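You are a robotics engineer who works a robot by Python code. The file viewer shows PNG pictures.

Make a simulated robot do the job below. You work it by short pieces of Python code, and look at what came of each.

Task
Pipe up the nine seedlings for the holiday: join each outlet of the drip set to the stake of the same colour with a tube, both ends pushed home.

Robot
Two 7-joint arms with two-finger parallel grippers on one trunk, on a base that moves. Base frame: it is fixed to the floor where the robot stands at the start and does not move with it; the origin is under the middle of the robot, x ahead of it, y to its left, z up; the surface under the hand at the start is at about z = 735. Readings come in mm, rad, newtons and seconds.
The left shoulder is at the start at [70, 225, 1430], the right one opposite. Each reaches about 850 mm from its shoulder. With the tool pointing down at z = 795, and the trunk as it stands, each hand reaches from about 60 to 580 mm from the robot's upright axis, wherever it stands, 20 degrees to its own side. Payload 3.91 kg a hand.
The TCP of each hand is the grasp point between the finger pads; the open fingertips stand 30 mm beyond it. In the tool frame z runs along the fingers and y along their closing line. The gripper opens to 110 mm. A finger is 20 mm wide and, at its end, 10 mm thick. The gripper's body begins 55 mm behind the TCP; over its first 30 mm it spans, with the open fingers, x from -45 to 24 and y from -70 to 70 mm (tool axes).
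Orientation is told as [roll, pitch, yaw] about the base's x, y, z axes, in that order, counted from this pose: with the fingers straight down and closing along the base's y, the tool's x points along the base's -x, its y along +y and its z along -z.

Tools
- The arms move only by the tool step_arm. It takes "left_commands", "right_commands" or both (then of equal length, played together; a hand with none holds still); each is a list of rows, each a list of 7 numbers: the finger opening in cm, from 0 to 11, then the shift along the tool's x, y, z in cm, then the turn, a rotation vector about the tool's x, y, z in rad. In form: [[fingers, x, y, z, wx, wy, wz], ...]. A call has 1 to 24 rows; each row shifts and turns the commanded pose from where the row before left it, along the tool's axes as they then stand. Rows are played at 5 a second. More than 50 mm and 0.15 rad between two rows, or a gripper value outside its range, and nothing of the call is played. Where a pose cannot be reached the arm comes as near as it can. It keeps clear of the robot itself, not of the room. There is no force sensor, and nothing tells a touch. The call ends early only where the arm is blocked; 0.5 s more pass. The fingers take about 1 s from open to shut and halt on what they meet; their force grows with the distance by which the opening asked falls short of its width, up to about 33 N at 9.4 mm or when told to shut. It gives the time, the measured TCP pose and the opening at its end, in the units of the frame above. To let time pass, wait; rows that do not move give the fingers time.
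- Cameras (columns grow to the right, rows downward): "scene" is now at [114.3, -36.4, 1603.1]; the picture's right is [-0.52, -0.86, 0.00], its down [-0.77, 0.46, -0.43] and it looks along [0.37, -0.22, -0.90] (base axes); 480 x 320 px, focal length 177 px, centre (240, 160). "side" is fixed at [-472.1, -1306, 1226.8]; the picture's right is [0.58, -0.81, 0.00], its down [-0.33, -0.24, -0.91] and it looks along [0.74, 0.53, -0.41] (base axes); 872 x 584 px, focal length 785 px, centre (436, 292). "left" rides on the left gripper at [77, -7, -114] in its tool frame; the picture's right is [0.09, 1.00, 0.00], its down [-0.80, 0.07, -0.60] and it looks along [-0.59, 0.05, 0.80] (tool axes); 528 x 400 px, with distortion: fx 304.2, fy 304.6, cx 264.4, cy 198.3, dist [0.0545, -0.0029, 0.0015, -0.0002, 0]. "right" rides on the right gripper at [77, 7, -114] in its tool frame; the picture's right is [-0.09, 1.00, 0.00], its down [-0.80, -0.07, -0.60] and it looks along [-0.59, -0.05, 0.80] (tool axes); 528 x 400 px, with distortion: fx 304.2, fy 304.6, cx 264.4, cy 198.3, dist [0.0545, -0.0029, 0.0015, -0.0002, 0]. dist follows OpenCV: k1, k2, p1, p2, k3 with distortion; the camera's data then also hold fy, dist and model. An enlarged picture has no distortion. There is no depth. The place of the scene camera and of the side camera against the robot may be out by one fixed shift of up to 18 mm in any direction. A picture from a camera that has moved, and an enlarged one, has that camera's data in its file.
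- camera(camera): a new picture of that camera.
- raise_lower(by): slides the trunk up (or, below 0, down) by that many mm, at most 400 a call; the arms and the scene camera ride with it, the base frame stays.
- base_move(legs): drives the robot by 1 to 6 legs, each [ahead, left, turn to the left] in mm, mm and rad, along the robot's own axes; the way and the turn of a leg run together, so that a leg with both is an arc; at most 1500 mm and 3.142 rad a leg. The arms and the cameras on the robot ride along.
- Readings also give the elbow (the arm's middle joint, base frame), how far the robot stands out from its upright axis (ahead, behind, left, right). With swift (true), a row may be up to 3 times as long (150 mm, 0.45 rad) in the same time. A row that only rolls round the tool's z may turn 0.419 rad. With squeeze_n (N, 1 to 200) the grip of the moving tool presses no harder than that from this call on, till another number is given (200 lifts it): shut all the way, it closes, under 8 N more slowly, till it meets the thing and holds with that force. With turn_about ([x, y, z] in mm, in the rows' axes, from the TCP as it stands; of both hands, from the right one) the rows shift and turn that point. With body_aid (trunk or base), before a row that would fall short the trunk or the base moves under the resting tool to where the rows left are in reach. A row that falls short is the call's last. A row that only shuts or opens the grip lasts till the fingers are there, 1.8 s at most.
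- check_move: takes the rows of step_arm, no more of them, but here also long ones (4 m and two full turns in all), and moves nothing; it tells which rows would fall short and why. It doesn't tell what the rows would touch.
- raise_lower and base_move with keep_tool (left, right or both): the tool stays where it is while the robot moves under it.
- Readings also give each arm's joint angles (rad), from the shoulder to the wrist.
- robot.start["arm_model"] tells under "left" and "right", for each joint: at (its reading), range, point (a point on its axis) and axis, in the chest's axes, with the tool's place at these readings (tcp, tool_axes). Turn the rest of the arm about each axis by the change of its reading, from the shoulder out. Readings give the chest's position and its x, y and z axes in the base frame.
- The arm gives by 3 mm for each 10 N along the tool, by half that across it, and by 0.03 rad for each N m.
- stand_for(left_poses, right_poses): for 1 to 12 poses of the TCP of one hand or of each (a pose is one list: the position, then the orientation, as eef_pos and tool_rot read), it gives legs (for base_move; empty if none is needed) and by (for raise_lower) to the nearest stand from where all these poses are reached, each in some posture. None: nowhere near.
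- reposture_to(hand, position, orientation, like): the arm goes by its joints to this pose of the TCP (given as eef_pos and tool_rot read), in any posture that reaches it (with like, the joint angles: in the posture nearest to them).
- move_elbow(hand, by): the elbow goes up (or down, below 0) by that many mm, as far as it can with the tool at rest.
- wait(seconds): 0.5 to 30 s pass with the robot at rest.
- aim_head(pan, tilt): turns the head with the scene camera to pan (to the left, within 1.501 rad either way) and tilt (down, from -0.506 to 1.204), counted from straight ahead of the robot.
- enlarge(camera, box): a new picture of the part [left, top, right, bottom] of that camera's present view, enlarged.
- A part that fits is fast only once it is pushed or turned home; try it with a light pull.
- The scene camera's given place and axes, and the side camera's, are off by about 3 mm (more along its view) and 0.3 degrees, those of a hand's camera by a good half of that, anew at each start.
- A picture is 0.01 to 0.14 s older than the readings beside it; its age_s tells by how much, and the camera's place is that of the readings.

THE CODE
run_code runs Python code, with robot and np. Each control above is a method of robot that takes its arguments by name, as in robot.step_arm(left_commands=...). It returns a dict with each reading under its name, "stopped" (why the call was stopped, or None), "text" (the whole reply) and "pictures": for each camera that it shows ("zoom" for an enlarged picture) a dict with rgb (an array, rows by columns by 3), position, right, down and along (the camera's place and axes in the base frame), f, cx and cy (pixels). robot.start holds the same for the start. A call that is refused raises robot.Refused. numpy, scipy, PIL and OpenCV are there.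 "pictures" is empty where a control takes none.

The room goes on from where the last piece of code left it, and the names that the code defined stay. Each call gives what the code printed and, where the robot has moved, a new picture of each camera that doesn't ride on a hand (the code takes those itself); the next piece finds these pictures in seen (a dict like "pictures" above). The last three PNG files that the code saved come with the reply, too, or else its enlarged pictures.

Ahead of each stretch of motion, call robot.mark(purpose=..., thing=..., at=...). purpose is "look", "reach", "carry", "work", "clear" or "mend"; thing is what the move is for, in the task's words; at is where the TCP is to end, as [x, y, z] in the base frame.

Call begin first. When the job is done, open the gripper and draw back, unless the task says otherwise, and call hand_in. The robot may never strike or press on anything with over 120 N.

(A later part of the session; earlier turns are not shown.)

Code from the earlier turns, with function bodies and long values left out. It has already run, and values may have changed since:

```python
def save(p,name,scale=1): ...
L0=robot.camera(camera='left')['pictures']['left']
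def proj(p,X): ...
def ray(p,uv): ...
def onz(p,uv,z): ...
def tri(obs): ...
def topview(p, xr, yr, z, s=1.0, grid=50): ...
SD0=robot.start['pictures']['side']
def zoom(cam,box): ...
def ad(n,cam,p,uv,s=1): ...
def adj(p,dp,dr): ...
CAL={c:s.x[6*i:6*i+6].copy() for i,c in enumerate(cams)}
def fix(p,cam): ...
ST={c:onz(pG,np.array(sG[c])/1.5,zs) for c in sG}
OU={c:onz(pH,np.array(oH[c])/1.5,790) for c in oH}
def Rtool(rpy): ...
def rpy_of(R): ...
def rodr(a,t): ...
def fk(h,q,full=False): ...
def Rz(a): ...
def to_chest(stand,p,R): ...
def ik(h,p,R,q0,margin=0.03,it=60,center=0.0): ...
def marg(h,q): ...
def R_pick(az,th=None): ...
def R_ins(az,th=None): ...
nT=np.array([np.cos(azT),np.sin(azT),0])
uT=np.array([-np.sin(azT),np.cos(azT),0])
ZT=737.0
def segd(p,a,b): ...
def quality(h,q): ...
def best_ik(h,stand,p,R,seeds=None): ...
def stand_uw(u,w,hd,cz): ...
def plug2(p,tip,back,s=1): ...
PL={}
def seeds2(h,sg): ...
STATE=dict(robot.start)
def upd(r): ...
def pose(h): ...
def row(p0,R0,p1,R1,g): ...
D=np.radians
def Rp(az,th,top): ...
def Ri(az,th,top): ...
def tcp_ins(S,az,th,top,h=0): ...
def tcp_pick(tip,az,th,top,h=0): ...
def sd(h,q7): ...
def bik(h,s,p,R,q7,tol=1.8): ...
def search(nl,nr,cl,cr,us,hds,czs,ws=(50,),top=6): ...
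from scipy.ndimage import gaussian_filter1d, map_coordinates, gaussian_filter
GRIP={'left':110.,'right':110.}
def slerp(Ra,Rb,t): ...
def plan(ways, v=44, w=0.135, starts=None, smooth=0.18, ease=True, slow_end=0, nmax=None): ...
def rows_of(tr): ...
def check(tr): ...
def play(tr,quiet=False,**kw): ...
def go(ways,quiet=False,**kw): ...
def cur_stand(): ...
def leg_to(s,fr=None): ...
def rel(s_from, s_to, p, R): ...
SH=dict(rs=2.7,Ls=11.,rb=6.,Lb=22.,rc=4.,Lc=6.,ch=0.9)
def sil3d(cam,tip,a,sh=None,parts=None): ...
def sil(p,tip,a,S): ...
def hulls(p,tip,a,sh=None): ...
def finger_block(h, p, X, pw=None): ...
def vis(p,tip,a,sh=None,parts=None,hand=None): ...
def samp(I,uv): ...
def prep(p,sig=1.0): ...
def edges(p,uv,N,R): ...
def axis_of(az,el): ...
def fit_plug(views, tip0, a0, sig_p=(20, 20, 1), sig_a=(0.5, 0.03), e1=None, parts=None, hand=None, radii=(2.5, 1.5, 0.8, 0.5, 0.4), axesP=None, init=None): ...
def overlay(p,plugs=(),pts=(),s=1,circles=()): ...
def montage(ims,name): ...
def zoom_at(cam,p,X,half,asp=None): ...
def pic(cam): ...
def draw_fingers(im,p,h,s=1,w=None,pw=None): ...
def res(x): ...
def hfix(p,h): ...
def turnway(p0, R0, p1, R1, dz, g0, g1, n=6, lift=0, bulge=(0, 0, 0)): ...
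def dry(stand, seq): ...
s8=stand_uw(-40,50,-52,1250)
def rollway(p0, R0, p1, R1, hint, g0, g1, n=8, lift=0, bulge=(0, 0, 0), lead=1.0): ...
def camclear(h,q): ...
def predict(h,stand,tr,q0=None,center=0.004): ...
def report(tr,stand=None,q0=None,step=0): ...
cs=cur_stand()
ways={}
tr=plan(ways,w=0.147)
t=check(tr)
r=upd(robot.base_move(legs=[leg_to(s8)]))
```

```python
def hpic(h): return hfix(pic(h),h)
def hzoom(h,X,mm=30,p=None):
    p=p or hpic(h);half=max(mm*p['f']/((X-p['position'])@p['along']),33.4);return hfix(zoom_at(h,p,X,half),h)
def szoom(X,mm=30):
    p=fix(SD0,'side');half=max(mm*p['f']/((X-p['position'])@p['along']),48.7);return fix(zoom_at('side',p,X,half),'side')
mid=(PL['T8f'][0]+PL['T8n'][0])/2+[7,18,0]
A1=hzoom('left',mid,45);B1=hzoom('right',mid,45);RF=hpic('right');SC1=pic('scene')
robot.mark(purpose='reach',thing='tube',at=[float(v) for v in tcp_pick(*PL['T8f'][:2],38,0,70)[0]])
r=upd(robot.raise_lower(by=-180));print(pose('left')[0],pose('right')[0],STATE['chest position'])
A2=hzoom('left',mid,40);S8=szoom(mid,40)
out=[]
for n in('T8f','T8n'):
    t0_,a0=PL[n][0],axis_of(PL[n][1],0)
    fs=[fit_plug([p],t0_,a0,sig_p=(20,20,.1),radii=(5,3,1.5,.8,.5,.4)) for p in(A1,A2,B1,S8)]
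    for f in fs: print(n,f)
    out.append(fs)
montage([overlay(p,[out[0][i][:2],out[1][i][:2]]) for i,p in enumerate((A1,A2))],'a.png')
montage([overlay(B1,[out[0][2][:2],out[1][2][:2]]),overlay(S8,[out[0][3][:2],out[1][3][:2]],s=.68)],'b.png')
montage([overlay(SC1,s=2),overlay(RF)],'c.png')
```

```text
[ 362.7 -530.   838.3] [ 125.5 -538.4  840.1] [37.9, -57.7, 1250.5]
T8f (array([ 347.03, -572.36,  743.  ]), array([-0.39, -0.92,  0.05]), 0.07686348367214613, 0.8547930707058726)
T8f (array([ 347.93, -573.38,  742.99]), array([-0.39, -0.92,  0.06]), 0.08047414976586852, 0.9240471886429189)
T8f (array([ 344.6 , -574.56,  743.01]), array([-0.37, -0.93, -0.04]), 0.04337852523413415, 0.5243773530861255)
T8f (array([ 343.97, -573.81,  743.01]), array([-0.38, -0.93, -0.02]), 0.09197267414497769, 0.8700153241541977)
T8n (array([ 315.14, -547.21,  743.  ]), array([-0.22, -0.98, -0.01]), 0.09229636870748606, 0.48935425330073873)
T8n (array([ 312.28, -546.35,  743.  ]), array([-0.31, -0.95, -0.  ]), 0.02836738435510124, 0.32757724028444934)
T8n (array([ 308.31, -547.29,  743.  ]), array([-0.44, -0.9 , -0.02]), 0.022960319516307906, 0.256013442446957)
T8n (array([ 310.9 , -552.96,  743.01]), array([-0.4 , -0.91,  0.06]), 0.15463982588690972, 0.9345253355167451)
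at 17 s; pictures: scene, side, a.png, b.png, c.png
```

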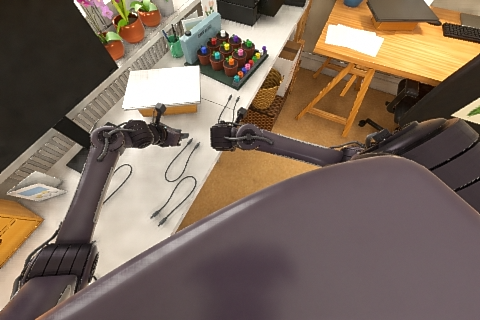

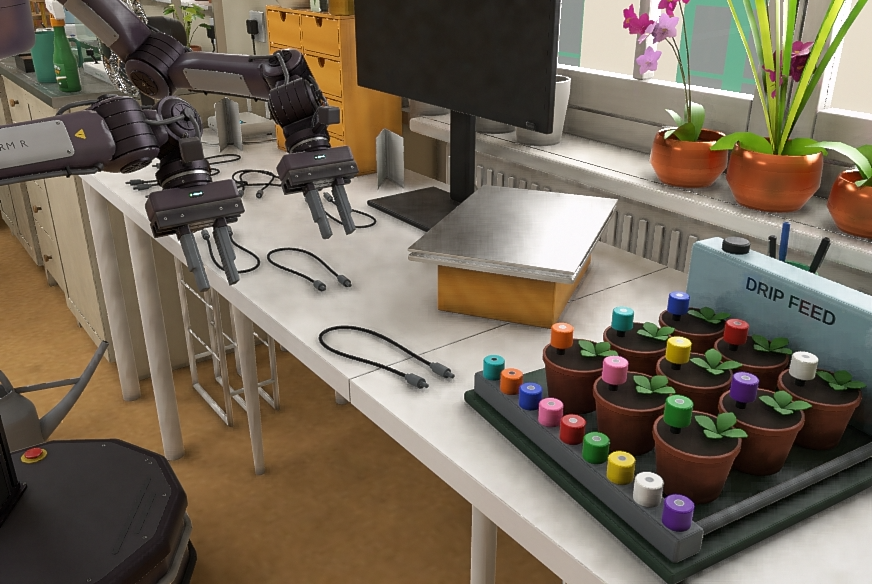

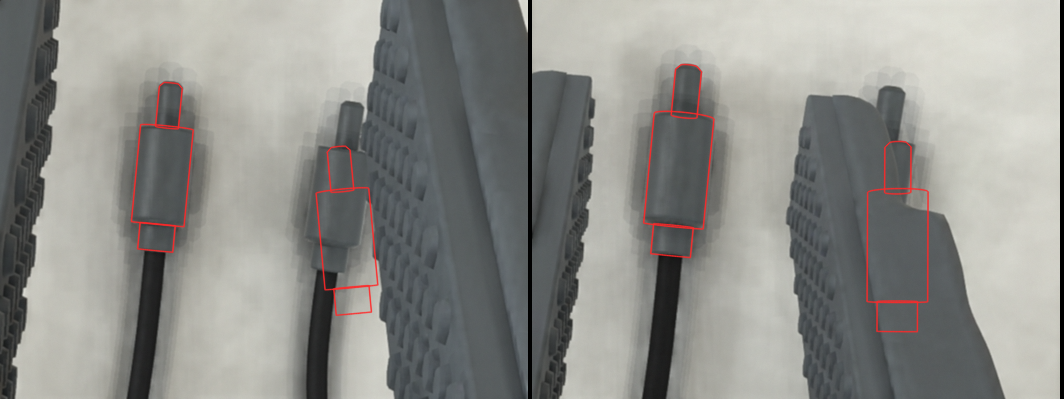

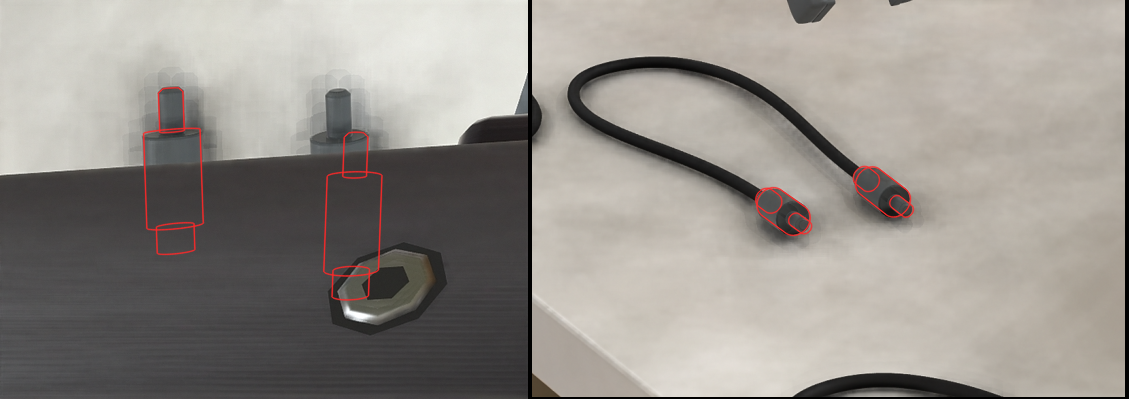

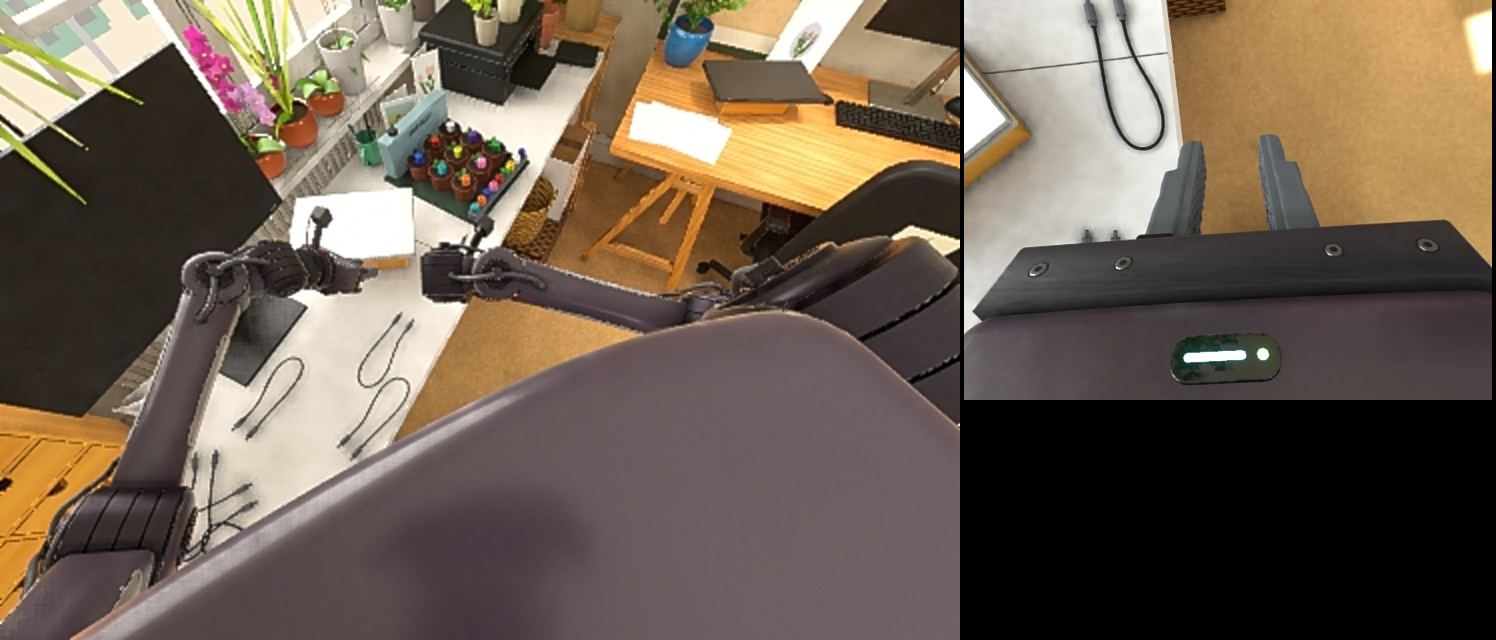

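```python
def coarse(p,tip0,a0,ra=14,rl=9,rang=16,hand=None,dark=True,e1=None,parts=None,step=.7):
    I=gaussian_filter(prep(p),(1.5,1.5,0));g=I.mean(2);gy,gx=np.gradient(g)
    if not dark: GY,GX=np.gradient(I,axis=(0,1))
    e1=np.cross([0,0,1.],a0) if e1 is None else e1;e1=e1/np.linalg.norm(e1);best=(-1e9,)
    al=np.arange(-ra,ra+.01,step);la=np.arange(-rl,rl+.01,step);AL,LA=[x.ravel() for x in np.meshgrid(al,la)]
    for d in np.arange(-rang,rang+.1,4):
        a=a0*np.cos(D(d))+e1*np.sin(D(d));tip=tip0-a0*21+a*21;S,mm=vis(p,tip,a,hand=hand,parts=parts);uv,N,X=sil(p,tip,a,S)
        c=tip-a*21;sh=proj(p,c+AL[:,None]*a0+LA[:,None]*e1)-proj(p,c);U=uv[None]+sh[:,None]
        co=[U[...,1]-.5,U[...,0]-.5]
        if dark: v=np.clip((map_coordinates(gx,co,order=1)*N[:,0]+map_coordinates(gy,co,order=1)*N[:,1])/4,-1,1)
        else: v=np.clip(np.sqrt(sum((map_coordinates(GX[...,k],co,order=1)*N[:,0]+map_coordinates(GY[...,k],co,order=1)*N[:,1])**2 for k in range(3)))/5,0,1)
        sc=v.mean(1);k=sc.argmax()
        if sc[k]>best[0]: best=(sc[k],tip+AL[k]*a0+LA[k]*e1,a)
    return best
def find_plug(p,tip0,az,z=None,hand=None,sz=.1,**kw):
    tip0=np.array([tip0[0],tip0[1],z or ZT+6.5]);sc,t,a=coarse(p,tip0,axis_of(az,0.02),hand=None,**kw)
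    t,a,e,w=fit_plug([p],t,a,sig_p=(20,20,sz),sig_a=(.5,.02),radii=(1.2,.8,.5,.4),hand=hand)
    return t,a,(round(sc,2),round(e,2),round(w,2))
for z in(739,741,743):
    print(z,[np.round(find_plug(p,PL['T8f'][0]+[2,-3,0],PL['T8f'][1],z)[0],1) for p in(A1,A2,S8)])
for z in (737,739,741,743,745):
    print(z,np.linalg.norm(onz(A1,(170,82),z)-onz(A1,(352,101),z)),np.linalg.norm(onz(A2,(155,65),z)-onz(A2,(359,86),z)))
f=find_plug(A2,PL['T8f'][0],PL['T8f'][1],743,sz=10);print(f)
f=find_plug(A1,PL['T8f'][0],PL['T8f'][1],743,sz=10);print(f)
pq=SC1
for n,uv,z in(('wheel',(705,268),30),('foot1',(585,255),0),('foot2',(672,285),0),('basket',(545,258),0),('desk corner',(612,148),735),('desk edge',(830,212),735),('chair',(790,250),600),('chair',(900,165),900)):
    X=onz(pq,np.array(uv)/2,z);print(n,X,round(X@uT),round(X@nT))
```

```text
739 [array([ 346.9, -572.6,  739. ]), array([ 347.6, -573.9,  739. ]), array([ 351.2, -567.3,  738.9])]
741 [array([ 347. , -572.5,  741. ]), array([ 347.8, -573.7,  741. ]), array([ 347.6, -570.5,  740.9])]
743 [array([ 347. , -572.4,  743. ]), array([ 347.9, -573.4,  743. ]), array([ 344. , -573.7,  743. ])]
737 42.249726314006836 42.41686832707076
739 42.046641684392334 42.05813336010966
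741 41.84355705477788 41.699398393148506
743 41.64047242516338 41.34066342618737
745 41.43738779554889 40.98192845922622
(array([ 347.81, -573.61,  741.4 ]), array([-0.39, -0.92,  0.05]), (np.float64(0.69), 0.06, 0.92))
(array([ 347.11, -572.21,  744.85]), array([-0.39, -0.92,  0.05]), (np.float64(0.61), 0.08, 0.85))
wheel [ -971.64 -1363.84    30.  ] -1600 -494
foot1 [ -349.42 -1389.59     0.  ] -1429 105
foot2 [ -803.81 -1255.06     0.  ] -1444 -369
basket [ -132.43 -1341.53     0.  ] -1315 295
desk corner [ -247.53 -1303.18   735.  ] -1315 174
desk edge [ -926.16 -1095.83   735.  ] -1331 -535
chair [ -894.26 -1043.97   600.  ] -1272 -521
chair [ -978.77 -1121.54   900.  ] -1372 -577
at 17 s; pictures: none, as the robot has not moved
```

```python
ZT=735.
def grasp_pose(tip,az,th,top,c=0.6):
    R=Rp(az,th,top);a=axis_of(az,0);t1=20*np.cos(D(th))+2.7
    C1=np.array([tip[0],tip[1],0])-a*(SH['Ls']+t1)+[0,0,ZT+c]
    return C1-R@[10 if top else -10,0,30],R
t,a,q=find_plug(A2,PL['T8f'][0],PL['T8f'][1]);az=np.arctan2(a[1],a[0]);print(t,np.degrees(az),q)
P,R=grasp_pose(t,az,38,0);TGT={'left':(t,a)}
robot.mark(purpose='reach',thing='tube',at=[float(v) for v in P])
go({'left':[(P+[0,0,25],R,28),(P,R,28)]},v=25,slow_end=1)
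z=hzoom('left',t-a*18,22);sz_=szoom(t-a*18,20)
f=find_plug(z,t,az,hand='left',ra=5,rl=4,rang=4);print(f)
f2=fit_plug([z,sz_],f[0],f[1],sig_p=(5,5,5),sig_a=(.1,.05),hand='left',radii=(1.5,.8,.5,.4));print(f2)
montage([draw_fingers(overlay(z,[f[:2]]),z,'left'),draw_fingers(overlay(sz_,[f[:2]]),sz_,'left')],'a.png')
```

```text
[ 347.82 -573.59  741.54] -112.95041722489505 (np.float64(0.73), 0.07, 0.92)
left 5 rows; err [ 0.85  0.93 -0.2 ] [ 0.14 -0.01  0.3 ] w 28.1 q [ 0.66  0.16 -0.84  0.98 -0.75 -0.41 -2.69]
(array([ 346.28, -572.93,  741.54]), array([-0.4 , -0.92,  0.01]), (np.float64(0.41), 0.11, 0.98))
(array([ 346.32, -572.93,  741.53]), array([-0.39, -0.92,  0.01]), 0.18811401671173877, 0.9419227700711258)
at 18 s; pictures: scene, side, a.png
```

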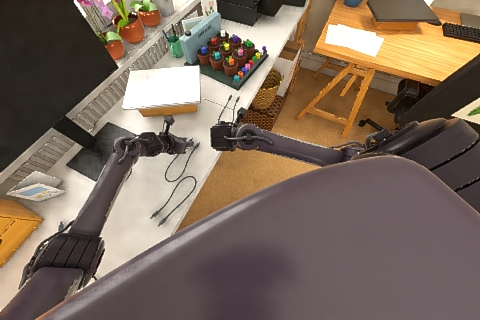

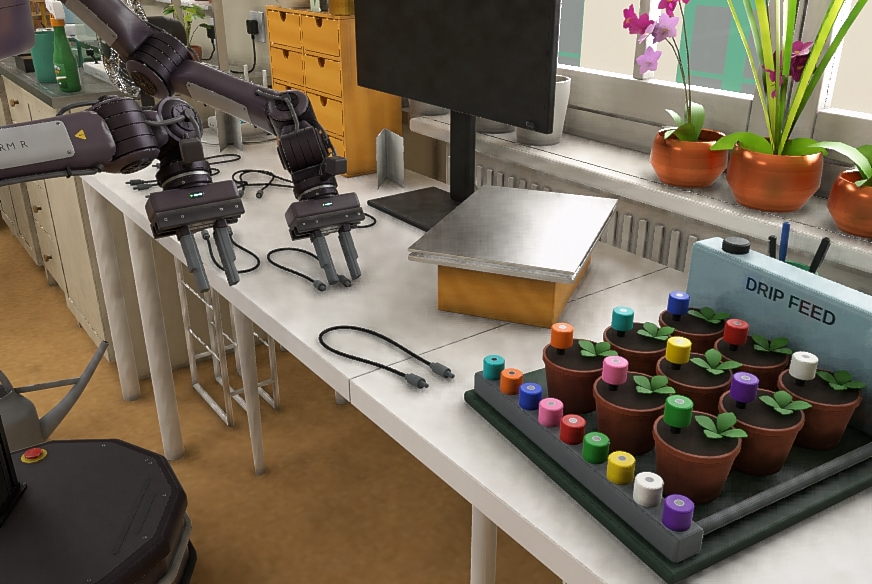

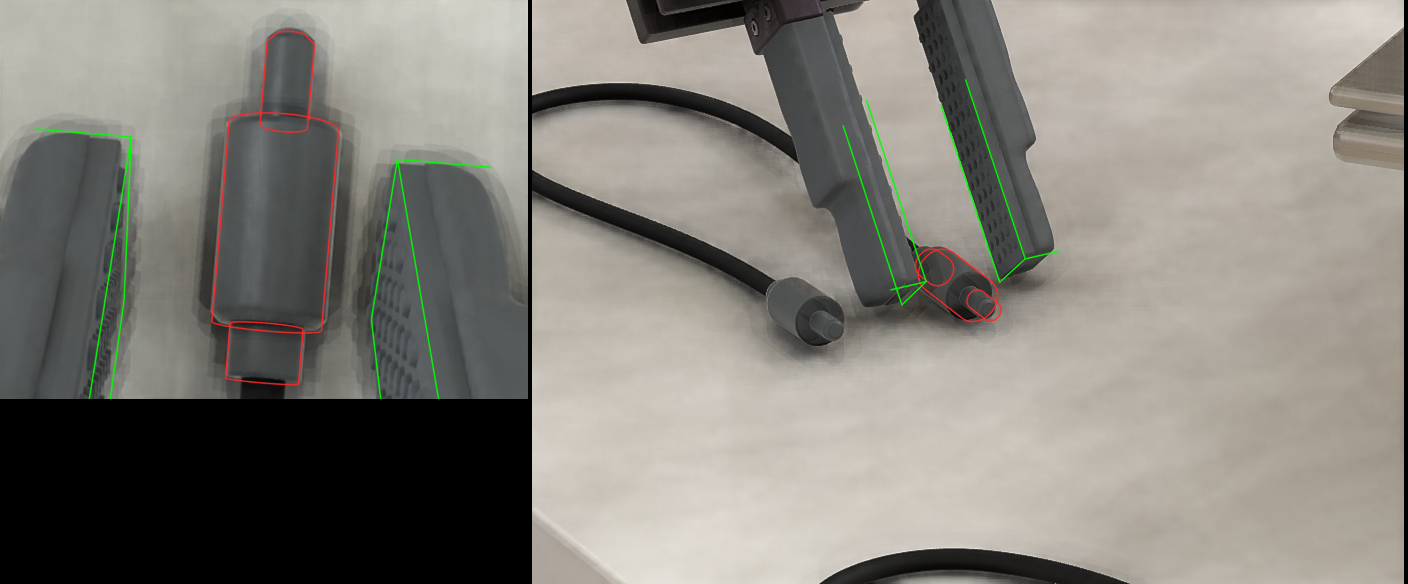

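```python
def grip(**g):
    r=upd(robot.step_arm(**{h+'_commands':[[v/10,0,0,0,0,0,0]] for h,v in g.items()}))
    for h,v in g.items(): GRIP[h]=v
    if r['stopped']: print(r['text'])
    return r
p0=pose('left')[0]
grip(left=0);print(STATE['left_gripper_width'],STATE['clock'],pose('left')[0]-p0)
z=hzoom('left',t-a*18,22);sz_=szoom(t-a*18,20)
P,R=pose('left');t0_=f[0]-R[:,1]*((f[0]-P)@R[:,1])
f=fit_plug([z],t0_,f[1],sig_p=(3,3,.3),sig_a=(.1,.02),hand='left',radii=(1.5,.8,.5,.4));print(f,R.T@(f[0]-P),R.T@f[1])
montage([draw_fingers(overlay(z,[f[:2]]),z,'left'),draw_fingers(overlay(sz_,[f[:2]]),sz_,'left')[150:400,200:650]],'a.png')
```

```text
11.8 18.7 [-1.1 -0.6 -0.3]
(array([ 347.76, -573.76,  741.51]), array([-0.43, -0.9 ,  0.01]), 0.14349794365122231, 0.815214093409933) [16.77 -0.13 42.68] [0.79 0.05 0.61]
at 19 s; pictures: scene, side, a.png
```

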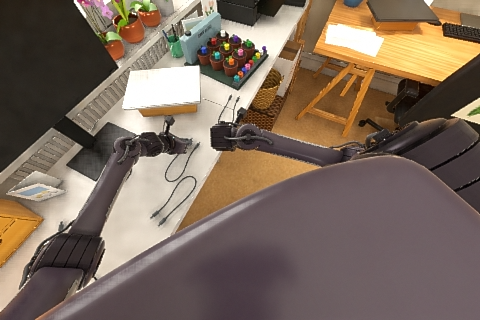

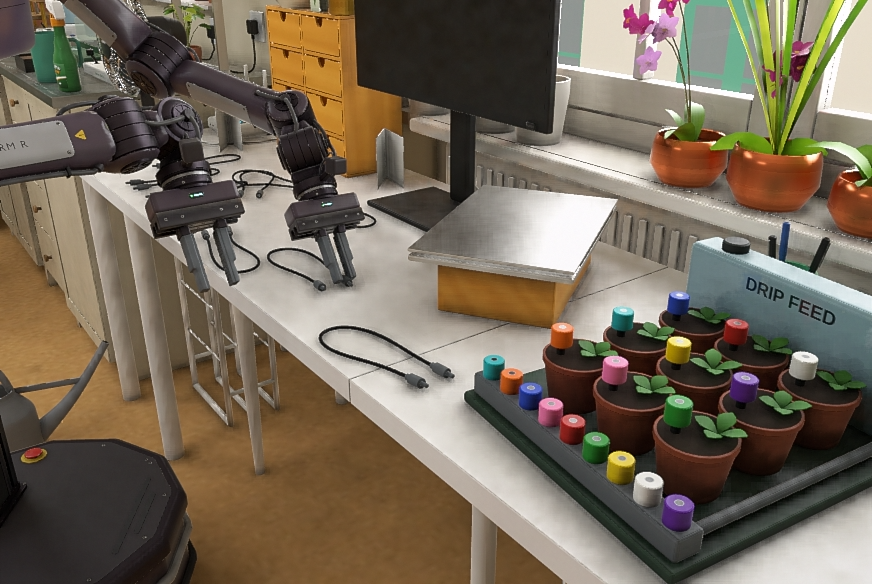

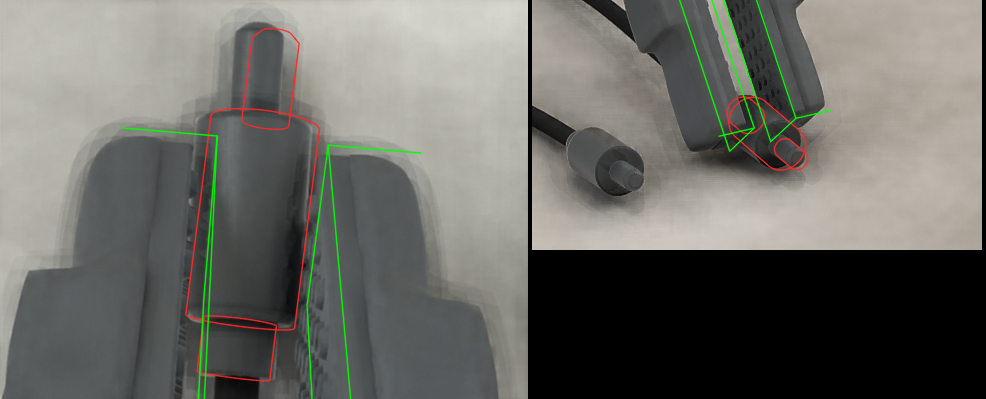

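```python
PL['T8n']=(find_plug(sz_,PL['T8n'][0]+[-1,-5,0],PL['T8n'][1],z=741.5)[0],PL['T8n'][1],0);print(PL['T8n'])
P,R=pose('left');Pr,Rr=grasp_pose(PL['T8n'][0],D(-112),35,0)
robot.mark(purpose='reach',thing='other end of the tube',at=[float(v) for v in Pr+[0,0,65]])
pr0=pose('right')
ways={'left':[(P+[0,0,25]+nT*15,R,0),(P+[0,0,50]+nT*135+uT*25,R,0)],'right':[(pr0[0]+nT*20,pr0[1],28),(Pr+[0,0,65],Rr,28)]}
tr=plan(ways,v=35);report(tr);t=check(tr);print(t);assert t=='every row is in reach';play(tr)
montage([overlay(hpic('left')),overlay(hpic('right'))],'a.png')
save(zoom('side',[230,170,430,304]),'b.png')
```

```text
(array([ 305.59, -557.68,  741.6 ]), np.float64(-1.9259778643059313), 0)
left 8 rows; end q [ 1.04  0.14 -1.    0.47 -0.9  -0.04 -2.69] max err 0.0 0.000 min margin 0.31@8 cam 168@8
right 8 rows; end q [ 0.6   0.11 -0.95  1.27 -0.22 -1.76 -1.08] max err 0.0 0.000 min margin 0.22@5 cam 98@6
every row is in reach
left 8 rows; err [-0.52 -1.75 -1.3 ] [ 0.03  0.08 -0.07] w 11.8 q [ 1.    0.14 -0.85  0.49 -0.93 -0.16 -2.78]
right 8 rows; err [-0.56 -0.44 -0.81] [-0.04  0.07  0.32] w 28.1 q [ 0.6   0.11 -0.95  1.29 -0.27 -1.77 -1.05]
at 22 s; pictures: scene, side, a.png, b.png
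```

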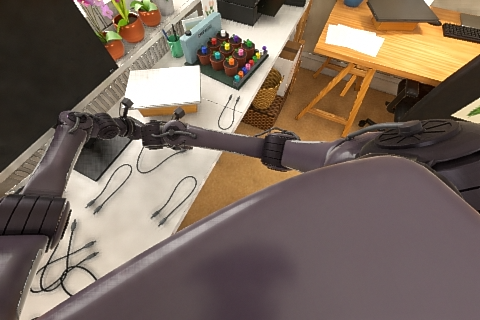

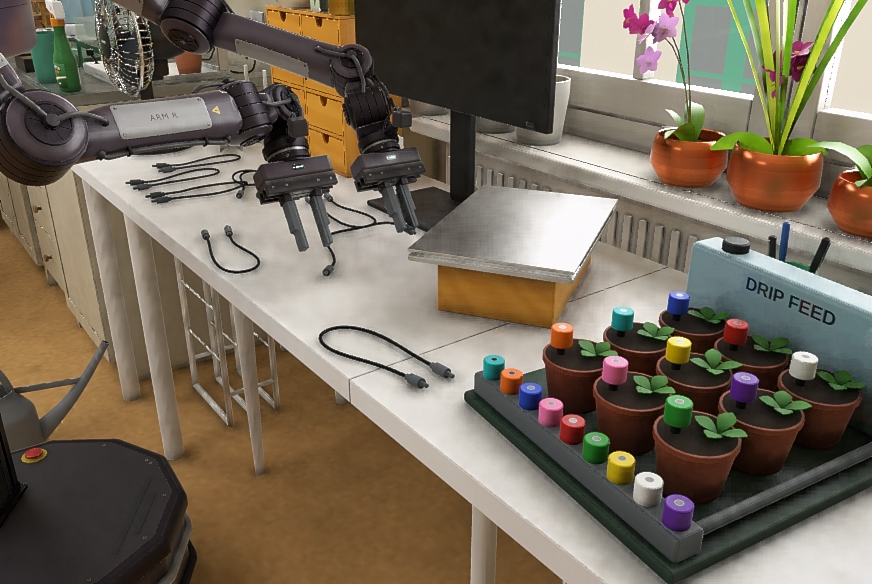

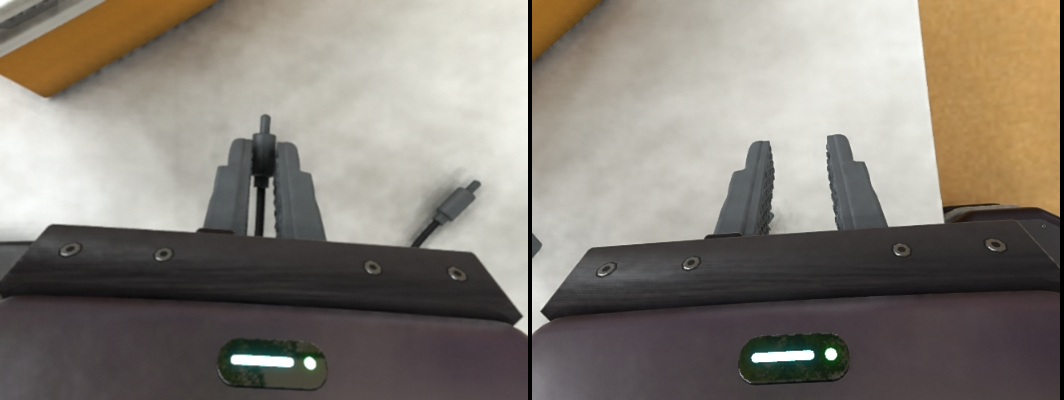

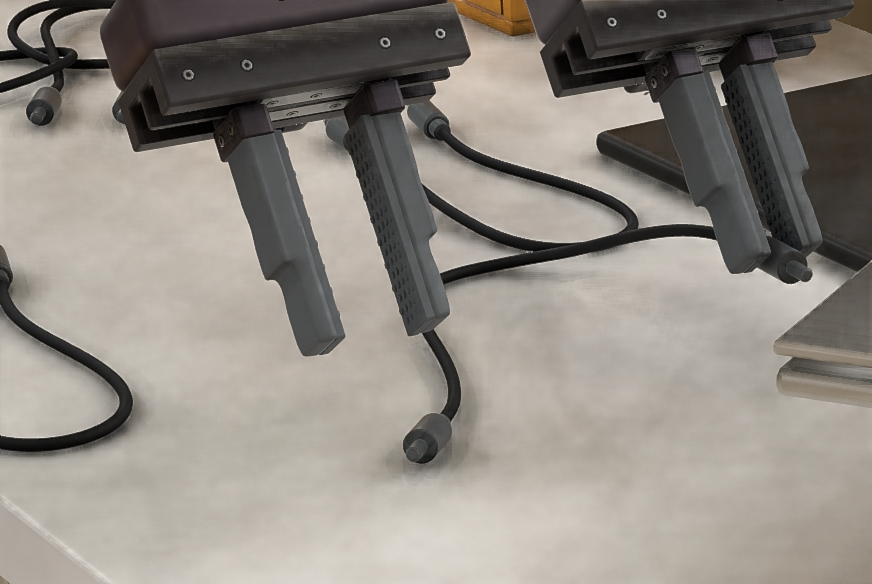

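```python
pl=hpic('left');tipg=onz(pl,(476,183),741.5);bk=onz(pl,(438,219),741.5);az=np.arctan2(*(tipg-bk)[[1,0]]);print(tipg,np.degrees(az))
z=hzoom('left',tipg-axis_of(az,0)*18,28);f=find_plug(z,tipg,az,ra=6,rl=6);print(f,np.degrees(np.arctan2(f[1][1],f[1][0])))
sz_=szoom(tipg,25);f2=fit_plug([z,sz_],f[0],f[1],sig_p=(5,5,5),sig_a=(.1,.1),radii=(1.5,.8,.5,.4));print(f2)
montage([overlay(z,[f[:2]]),overlay(sz_,[f[:2]])[100:500,200:650]],'a.png')
save(zoom('scene',[100,100,220,180]),'b.png',2)
print(pose('left')[0],pose('right')[0])
```

```text
[ 353.02 -517.52  741.5 ] -155.40793767034927
(array([ 352.23, -517.38,  741.56]), array([-0.9 , -0.44,  0.03]), (np.float64(0.71), 0.12, 0.95)) -153.69316851662163
(array([ 353.04, -517.87,  743.21]), array([-0.89, -0.46,  0.07]), 0.14574665646925888, 0.7711031456535423)
[ 498.3 -557.7  813.6] [ 319.3 -522.8  830.1]
at 22 s; pictures: a.png, b.png
```

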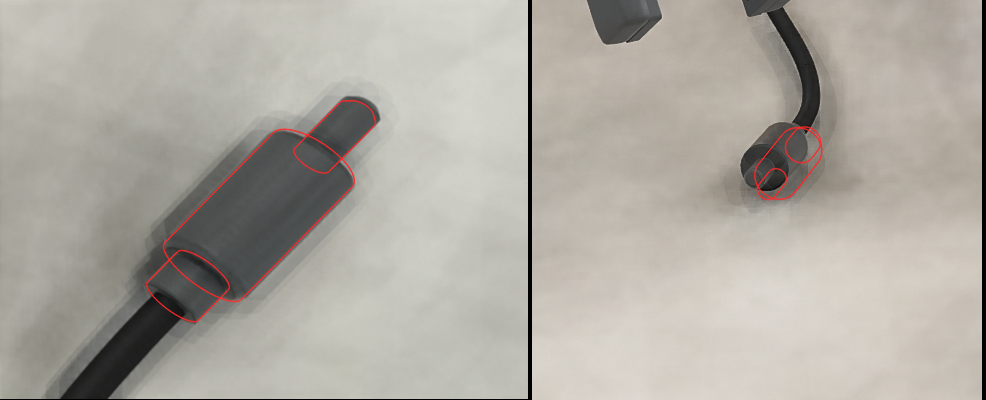

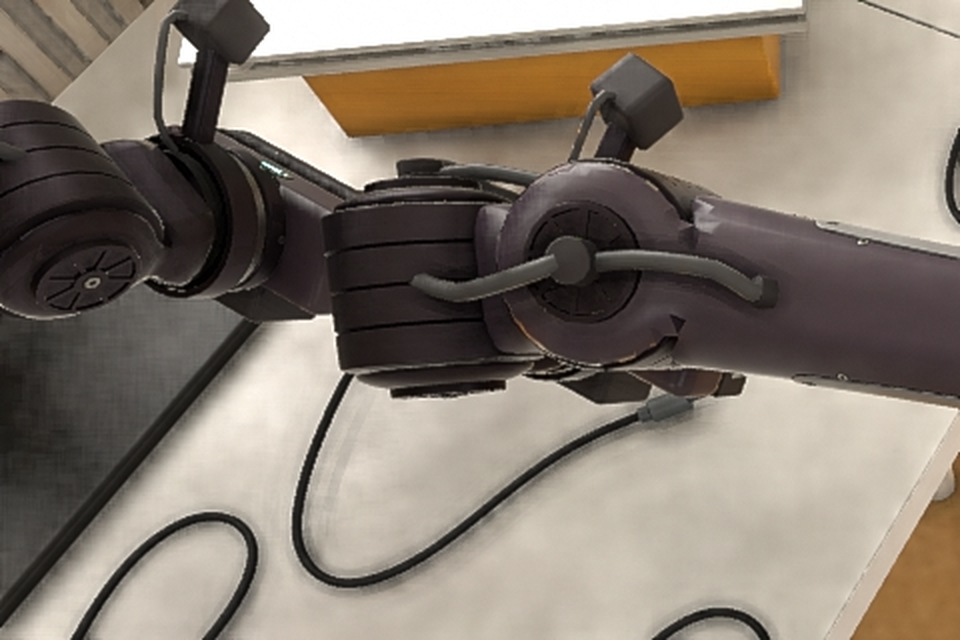

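```python
def _tool_spheres():
    S=[]
    for z in(22,6,-12,-30,-48):
        for y in(-15,15): S.append((0,y,z,11))
    for z in(-70,-98):
        for x in(-28,7):
            for y in(-52,-26,0,26,52): S.append((x,y,z,20))
    S+=[(0,0,-130,40),(0,0,-160,42),(85,0,-122,23),(55,0,-130,12)]
    return np.array(S,float)
TS=_tool_spheres()
def spheres(h,stand,q):
    p,R,pts,axs=fk(h,q,True);C=[p+TS[:,:3]@R.T];r=[TS[:,3]]
    C.append(np.array([pts[5],pts[5]+axs[5]*22,pts[5]-axs[5]*22,pts[4],pts[4]+axs[4]*22,pts[4]-axs[4]*22]));r.append(np.full(6,45.))
    C.append(pts[3]+np.linspace(0,1,8)[:-1,None]*(pts[4]-pts[3]));r.append(np.r_[62,np.full(6,44.)])
    C.append(pts[1]+np.linspace(0,1,5)[:-1,None]*(pts[3]-pts[1]));r.append(np.full(4,60.))
    C=np.concatenate(C);B=Rz(stand[2]);return C@B.T+np.array([stand[0],stand[1],stand[3]])+B@[7,0,-2],np.concatenate(r)
def armgap(stand,ql,qr):
    a,ra=spheres('left',stand,ql);b,rb=spheres('right',stand,qr)
    return float((np.linalg.norm(a[:,None]-b[None],axis=2)-ra[:,None]-rb[None]).min())
def obox(p0,p1,depth,z0,z1):
    p0=np.array(p0,float);p1=np.array(p1,float);e=p1-p0;L=np.linalg.norm(e);e/=L;n=np.array([-e[1],e[0]])*np.sign(depth)
    return (np.r_[(p0+p1)/2+n*abs(depth)/2,(z0+z1)/2],np.array([[e[0],e[1],0],[n[0],n[1],0],[0,0,1]]),np.array([L/2,abs(depth)/2,(z1-z0)/2]))
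OBS=dict(laptop=obox((326,-702),(377,-924),320,735,840),monitor=obox((825,-194),(643,-743),50,930,1330),drawers=obox((918,168),(810,-164),150,735,1500),
 mbase=obox((690,-325),(610,-560),160,735,750),tank=obox((467,-1040),(345,-1295),45,735,890),frame2=obox((800,-220),(770,-300),80,735,850),frame1=obox((830,330),(800,220),80,735,860),
 pots=obox((215,-930),(100,-1170),235,735,841),table=obox(tuple((366*nT+750*uT)[:2]),tuple((366*nT-2000*uT)[:2]),600,700,735))
def envgap(h,stand,q,skip=()):
    C,r=spheres(h,stand,q);best=(1e9,'')
    for n,(c,A,hs) in OBS.items():
        if n in skip: continue
        d=np.linalg.norm(np.maximum(abs((C-c)@A.T)-hs,0),axis=1)-r
        if n in('table','pots'): d=d[10:]
        if d.min()<best[0]: best=(float(d.min()),n)
    return best
def report(tr,stand=None,q0=None,step=0,quiet=False):
    out={};QQ={};stand=stand or cur_stand();info={}
    for h in('left','right'):
        if h not in tr: continue
        t=tr[h];Q=predict(h,stand,t,None if q0 is None else q0[h]);out[h]=Q[-1,:7];QQ[h]=Q
        eg=min((envgap(h,stand,q[:7])+(i,) for i,q in enumerate(Q)));info[h]=(Q[:,7].max(),Q[1:,9].min(),Q[1:,10].min(),eg[0],Q[1:,3].min())
        if not quiet: print(h,len(t)-1,'rows; end q',Q[-1,:7],'err %.1f'%Q[:,7].max(),'margin %.2f@%d'%(Q[1:,9].min(),Q[1:,9].argmin()+1),'cam %.0f@%d'%(Q[1:,10].min(),Q[1:,10].argmin()+1),'env %.0f %s@%d'%eg)
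        if step: print(Q[::step])
    n=len(next(iter(QQ.values())))
    for h in('left','right'):
        if h not in QQ: out[h]=np.array(STATE[h+'_joint angles'] if q0 is None else q0[h]);QQ[h]=np.tile(out[h],(n,1))
    g=[armgap(stand,a[:7],b[:7]) for a,b in zip(QQ['left'],QQ['right'])];info['gap']=min(g)
    if not quiet: print('  arm gap %.0f@%d end %.0f'%(min(g),np.argmin(g),g[-1]))
    out['info']=info
    return out
INH={'left':(np.array([16.8,-.8,43.]),np.array([np.cos(D(38)),0,np.sin(D(38))]))}
def hold_pose(h,tip,az,roll,th,top,pitch=0):
    a=axis_of(az,0);R=rodr(np.cross([0,0,1.],a),pitch)@rodr(a,roll)@Rp(az,th,top);return np.array(tip,float)-R@INH[h][0],R
cs=cur_stand();ql0=np.array(STATE['left_joint angles']);qr0=np.array(STATE['right_joint angles']);print('gap now',armgap(cs,ql0,qr0))
Bt=np.array([352,-517,741.])
for azA,ro,tipA in[(-40,-50,(460,-460,790)),(-55,-50,(470,-490,790)),(-25,-45,(450,-420,790)),(-40,-65,(460,-460,800))]:
    P,R=hold_pose('left',tipA,D(azA),D(ro),38,0);W=[(P,R,0)];tr=plan({'left':W});print(azA,ro,tipA);q=report(tr)
    for azB in(-115,-95,-75):
        Pr,Rr=grasp_pose(Bt,D(azB),35,0);Q=predict('right',cs,plan({'right':[(Pr,Rr,28)]})['right']);print('    B',azB,Q[-1],'gap %.0f'%armgap(cs,q['left'],Q[-1,:7]))
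```

```text
gap now 35.707567877195814
-40 -50 (460, -460, 790)
left 13 rows; end q [-0.01  0.41 -0.44  1.64 -0.28 -0.34 -1.68] err 0.0 margin 0.32@1 cam 166@13 env 33 table@13
  arm gap 8@6 end 41
    B -115 [ 0.69 -0.14 -1.08  0.82 -0.16 -1.59 -0.96  0.    0.    0.26 99.68] gap -49
    B -95 [  0.64   0.06  -1.18   1.13  -0.29  -1.51  -1.06   0.     0.     0.46 109.22] gap -25
    B -75 [  0.66   0.25  -1.28   1.34  -0.38  -1.33  -1.18   0.     0.     0.65 122.88] gap -1
-55 -50 (470, -490, 790)
left 11 rows; end q [ 0.21  0.41 -0.41  1.4  -0.63 -0.17 -1.71] err 0.0 margin 0.32@1 cam 167@11 env 33 table@11
  arm gap 19@6 end 39
    B -115 [ 0.69 -0.14 -1.08  0.82 -0.16 -1.59 -0.96  0.    0.    0.26 99.68] gap -33
    B -95 [  0.64   0.06  -1.18   1.13  -0.29  -1.51  -1.06   0.     0.     0.46 109.22] gap -6
    B -75 [  0.66   0.25  -1.28   1.34  -0.38  -1.33  -1.18   0.     0.     0.65 122.88] gap 11
-25 -45 (450, -420, 790)
left 14 rows; end q [-0.13  0.4  -0.6   1.8   0.2  -0.56 -1.8 ] err 0.0 margin 0.33@1 cam 166@14 env 40 table@14
  arm gap -0@6 end 32
    B -115 [ 0.69 -0.14 -1.08  0.82 -0.16 -1.59 -0.96  0.    0.    0.26 99.68] gap -33
    B -95 [  0.64   0.06  -1.18   1.13  -0.29  -1.51  -1.06   0.     0.     0.46 109.22] gap -39
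    B -75 [  0.66   0.25  -1.28   1.34  -0.38  -1.33  -1.18   0.     0.     0.65 122.88] gap -11
-40 -65 (460, -460, 800)
left 14 rows; end q [-0.07  0.33 -0.29  1.55 -0.4  -0.06 -1.63] err 0.0 margin 0.31@1 cam 166@14 env 23 table@14
  arm gap 17@6 end 53
    B -115 [ 0.69 -0.14 -1.08  0.82 -0.16 -1.59 -0.96  0.    0.    0.26 99.68] gap -27
    B -95 [  0.64   0.06  -1.18   1.13  -0.29  -1.51  -1.06   0.     0.     0.46 109.22] gap -13
    B -75 [  0.66   0.25  -1.28   1.34  -0.38  -1.33  -1.18   0.     0.     0.65 122.88] gap 12
at 22 s; pictures: none, as the robot has not moved
```

```python
zs_=fix(zoom('side',[230,170,430,304]),'side');zc=zoom('scene',[100,100,220,180])
def cfix(p):
    d=CAL['scene'];B=Rz(STATE['robot x, y, heading'][2]);return adj(p,B@d[:3],B@d[3:]/1000)
zc=cfix(zc)
sc=np.array([(349,376),(330,410),(312,450),(301,490),(297,520),(302,552),(318,575),(345,583),(380,577),(420,558),(470,522),(520,480),(570,445),(610,424),(643,413)])/2
from scipy.interpolate import splprep,splev
def dens(c,n=300): t,u=splprep(np.array(c,float).T,s=0,k=min(3,len(c)-1));return np.array(splev(np.linspace(0,1,n),t)).T
scd=dens(sc)
for uv in[(700,231),(660,231),(620,238),(580,247),(540,255),(500,263),(470,270),(445,277),(430,335),(443,356),(452,380),(454,400),(447,416)]:
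    c=[(tri([(zs_,uv),(zc,s_)]),i) for i,s_ in enumerate(scd)];rng=range(0,140) if uv[1]<300 else range(140,300)
    b=min((c[i] for i in rng),key=lambda x:x[0][1][0]);print(uv,b[0][0],round(b[0][1][0],1),b[1])
print([np.round(onz(zc,s_,738)[:2]) for s_ in sc])
# rest shape of the tube from the picture before the pick
u8=np.array([(762,197),(720,177),(680,160),(640,144),(605,128),(580,111),(573,95),(585,76),(615,65),(660,62),(705,68),(745,85),(785,111),(820,141),(857,171)],float);u8[:,0]-=532;u8/=.68
X=np.array([onz(S8,u,737.5) for u in dens(u8,100)]);print('length',np.linalg.norm(np.diff(X,axis=0),axis=1).sum());REST=X
for n,c,p,s_ in(('T2',[(524,200),(508,250),(482,310),(462,370),(457,415),(472,446),(503,456),(538,443),(562,405),(569,350),(574,290),(596,226)],L0,2),):
    X=np.array([onz(p,u/s_,737.5) for u in dens(c,100)]);print(n,np.linalg.norm(np.diff(X,axis=0),axis=1).sum())
```

```text
(700, 231) [ 535.76 -492.63  766.8 ] 8.0 0
(660, 231) [ 525.81 -485.66  772.4 ] 2.3 0
(620, 238) [ 531.38 -462.34  764.88] 0.0 24
(580, 247) [ 538.27 -434.96  753.51] 0.0 54
(540, 255) [ 538.28 -412.99  745.55] 0.0 77
(500, 263) [ 531.86 -396.29  740.41] 0.1 95
(470, 270) [ 523.2  -387.6   738.28] 0.2 106
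(445, 277) [ 511.99 -383.78  737.68] 0.2 117
(430, 335) [ 477.06 -406.46  727.76] 0.0 165
(443, 356) [ 474.83 -415.04  721.3 ] 0.0 174
(452, 380) [ 433.94 -457.64  733.79] 0.0 233
(454, 400) [ 412.79 -477.97  737.13] 0.0 262
(447, 416) [ 395.26 -490.46  739.38] 0.0 283
[array([ 547., -501.]), array([ 550., -479.]), array([ 550., -455.]), array([ 547., -431.]), array([ 543., -414.]), array([ 534., -397.]), array([ 521., -386.]), array([ 506., -384.]), array([ 489., -389.]), array([ 472., -402.]), array([ 453., -425.]), array([ 435., -452.]), array([ 415., -475.]), array([ 397., -490.]), array([ 381., -499.])]
length 357.140226092331
T2 376.4082440693739
at 22 s; pictures: 093_zoom.png, 094_zoom.png
```

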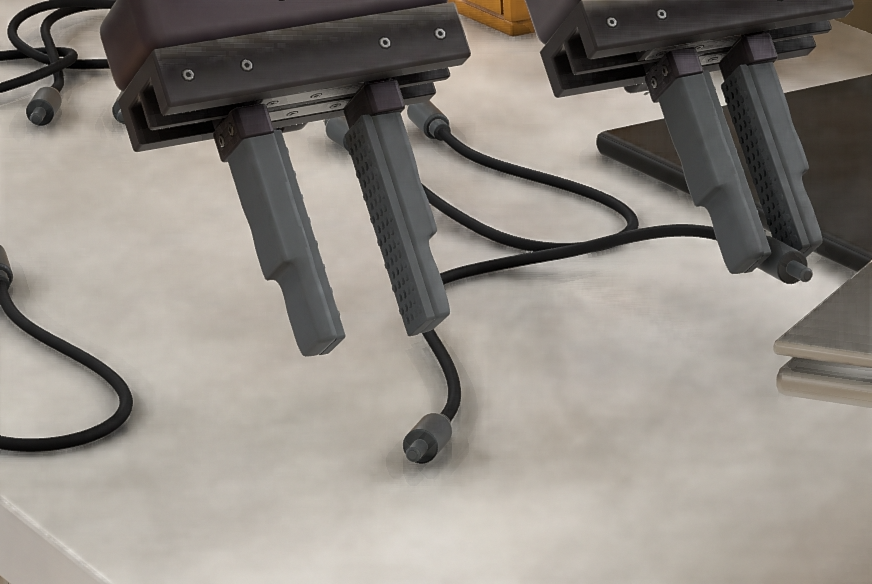

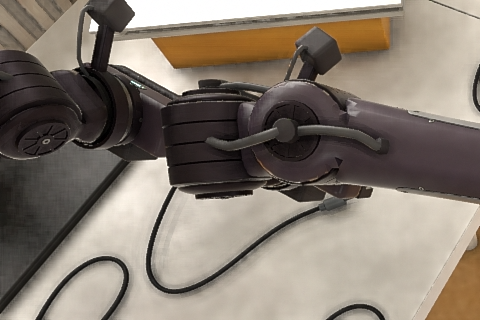

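```python
def uw(u,w,z): return u*uT+w*nT+[0,0,z]
def to_uw(X): return np.array([X@uT,X@nT,X[2]])
sI=stand_uw(-640,50,-55,1250)
def ins_R(h,az,tilt=0,tilt_az=None):
    # hand attitude that puts the held plug upright (spigot down); az = where the hand points
    a=INH[h][1];z=np.array([0,0,1.]);zp=z-a*(z@a);zp/=np.linalg.norm(zp)
    d=axis_of(az,0);A=np.stack([a,zp,np.cross(a,zp)],1);B=np.stack([-z,d,np.cross(-z,d)],1);R=B@A.T
    if tilt: R=rodr(np.cross(z,axis_of(tilt_az,0)),tilt)@R
    return R
def ins_pose(h,tip,az,tilt=0,tilt_az=None): R=ins_R(h,az,tilt,tilt_az);return np.array(tip,float)-R@INH[h][0],R
INH['right']=(np.array([17.,0,43.]),np.array([np.cos(D(40)),0,np.sin(D(40))]))
cs=cur_stand()
for tipL,tl in(((-900,450,1130),40),((-900,450,1130),20),((-950,450,1150),40)):
    Pl,Rl=rel(sI,cs,*ins_pose('left',uw(*tipL),D(-95),D(tl),D(160)));Pr,Rr=rel(sI,cs,*ins_pose('right',uw(tipL[0]-30,tipL[1]-170,830),D(-35)))
    ways={'left':rollway(*pose('left'),Pl,Rl,D(-130),0,0,n=8),'right':rollway(*pose('right'),Pr,Rr,D(90),28,40,n=8,lead=1.5)}
    tr=plan(ways);print(tipL,to_uw(Pl),to_uw(Pr));q=report(tr);print(check(tr)[:300])
```

```text
(-900, 450, 1130) [-255.27  435.77 1155.4 ] [-312.39  276.73  869.06]
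left 24 rows; end q [ 0.39  0.17 -0.39  2.48 -1.42 -1.45  0.97] err 0.0 margin 0.03@22 cam 90@24 env 70 laptop@0
right 24 rows; end q [-0.1   0.96 -1.17  2.33  0.71 -0.74  0.39] err 0.0 margin 0.19@24 cam 87@7 env 109 table@6
  arm gap 35@4 end 190
every row is in reach
(-900, 450, 1130) [-254.94  446.78 1163.9 ] [-312.39  276.73  869.06]
left 26 rows; end q [ 1.45  0.76 -1.09  2.43 -1.41 -0.7   2.18] err 0.0 margin 0.05@25 cam 117@17 env 70 laptop@0
right 26 rows; end q [-0.1   0.96 -1.17  2.33  0.71 -0.74  0.39] err 0.0 margin 0.19@26 cam 87@8 env 109 table@6
  arm gap 36@0 end 225
every row is in reach
(-950, 450, 1150) [-305.18  438.76 1175.4 ] [-362.3   279.72  869.06]
left 24 rows; end q [ 0.65  0.46 -0.91  2.38  0.05 -1.44  0.06] err 0.0 margin 0.14@24 cam 79@24 env 70 laptop@0
right 24 rows; end q [-0.49  0.89 -0.56  2.32  0.26 -0.67  0.51] err 0.0 margin 0.19@24 cam 89@6 env 109 table@6
  arm gap 35@4 end 207
every row is in reach
at 22 s; pictures: scene, side
```

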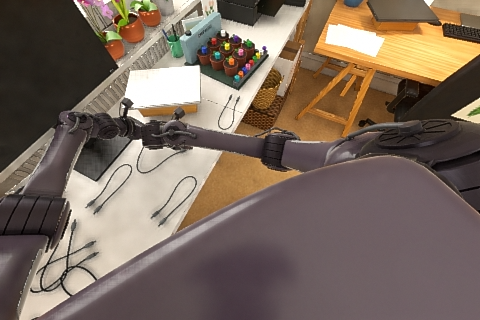

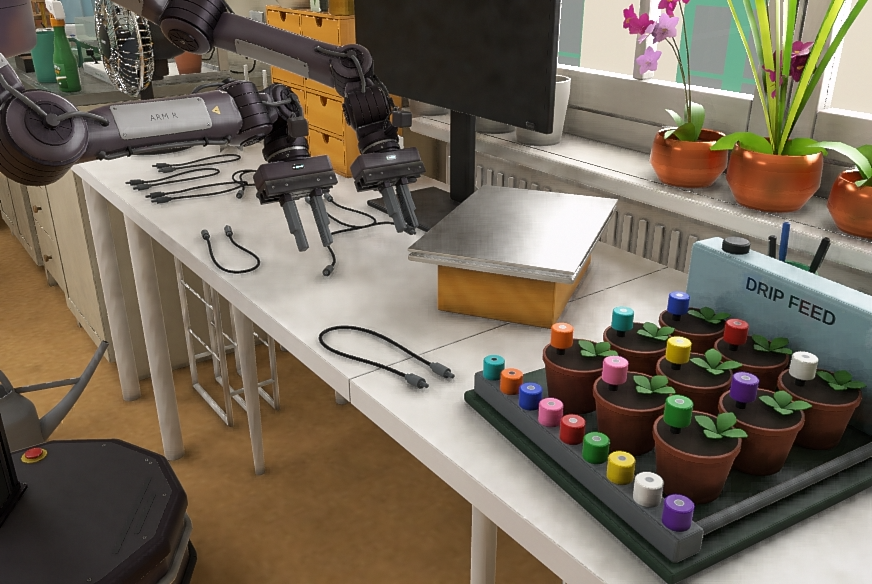

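```python
out=[]
for u in(-500,-560,-620):
  for w in (0,50):
    for hd in(-50,-60,-70):
        s=stand_uw(u,w,hd,1250)
        v=[bik('left',s,*ins_pose('left',ST[c],D(-100)),-0.3)[0] for c in('white','green','red','blue','orange')]+[bik('right',s,*ins_pose('right',OU[c],D(-35)),0.3)[0] for c in('teal','red','purple')]
        out.append((round(min(v),2),u,w,hd,np.round(v,2)))
for o in sorted(out,key=lambda o:-o[0])[:8]: print(*o)
sI=stand_uw(-560,30,-60,1250);out=[]
for u in(-900,-980):
  for az in(-70,-85,-100):
    for tl in(50,70,90):
        b=bik('left',sI,*ins_pose('left',uw(u,440,1150),D(az),D(tl),D(az-90)),-1.2);out.append((round(b[0],2),u,az,tl,b[1]))
for o in sorted(out,key=lambda o:-o[0])[:8]: print(*o)
```

```text
0.45 -560 50 -70 [0.56 0.78 0.7  0.7  0.58 0.45 0.59 0.63]
0.42 -620 50 -60 [0.58 0.74 0.64 0.63 0.58 0.42 0.68 0.74]
0.21 -620 50 -70 [0.72 0.8  0.7  0.75 0.47 0.21 0.56 0.63]
0.2 -560 0 -70 [0.2  0.78 0.6  0.63 0.69 0.32 0.49 0.53]
0.2 -620 0 -60 [0.2  0.74 0.57 0.56 0.7  0.37 0.59 0.68]
0.19 -620 50 -50 [0.19 0.57 0.6  0.56 0.71 0.53 0.66 0.77]
0.17 -560 50 -60 [0.17 0.6  0.63 0.62 0.71 0.57 0.71 0.75]
0.13 -620 0 -70 [0.56 0.86 0.64 0.67 0.61 0.13 0.45 0.54]
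0.26 -980 -100 90 [ 0.4  -0.11 -1.06  1.85  1.2  -0.53 -1.97]
0.25 -900 -100 90 [ 0.21  0.01 -1.06  2.17  1.22 -0.48 -2.12]
0.23 -980 -100 50 [ 0.94  0.27 -1.12  1.99  0.39 -1.53 -0.32]
0.19 -980 -100 70 [ 1.32  0.38 -1.48  1.99 -0.08 -1.55  0.26]
0.17 -900 -100 70 [ 1.2   0.57 -1.34  2.27 -0.38 -1.63  0.45]
0.11 -900 -100 50 [ 0.82  0.47 -1.03  2.29  0.26 -1.59 -0.22]
0.03 -980 -85 90 [ 0.43 -0.37 -1.04  1.57  1.43 -0.3  -2.05]
-0.04 -980 -85 50 [ 1.09  0.17 -1.15  1.85 -0.15 -1.76  0.36]
at 22 s; pictures: none, as the robot has not moved
```

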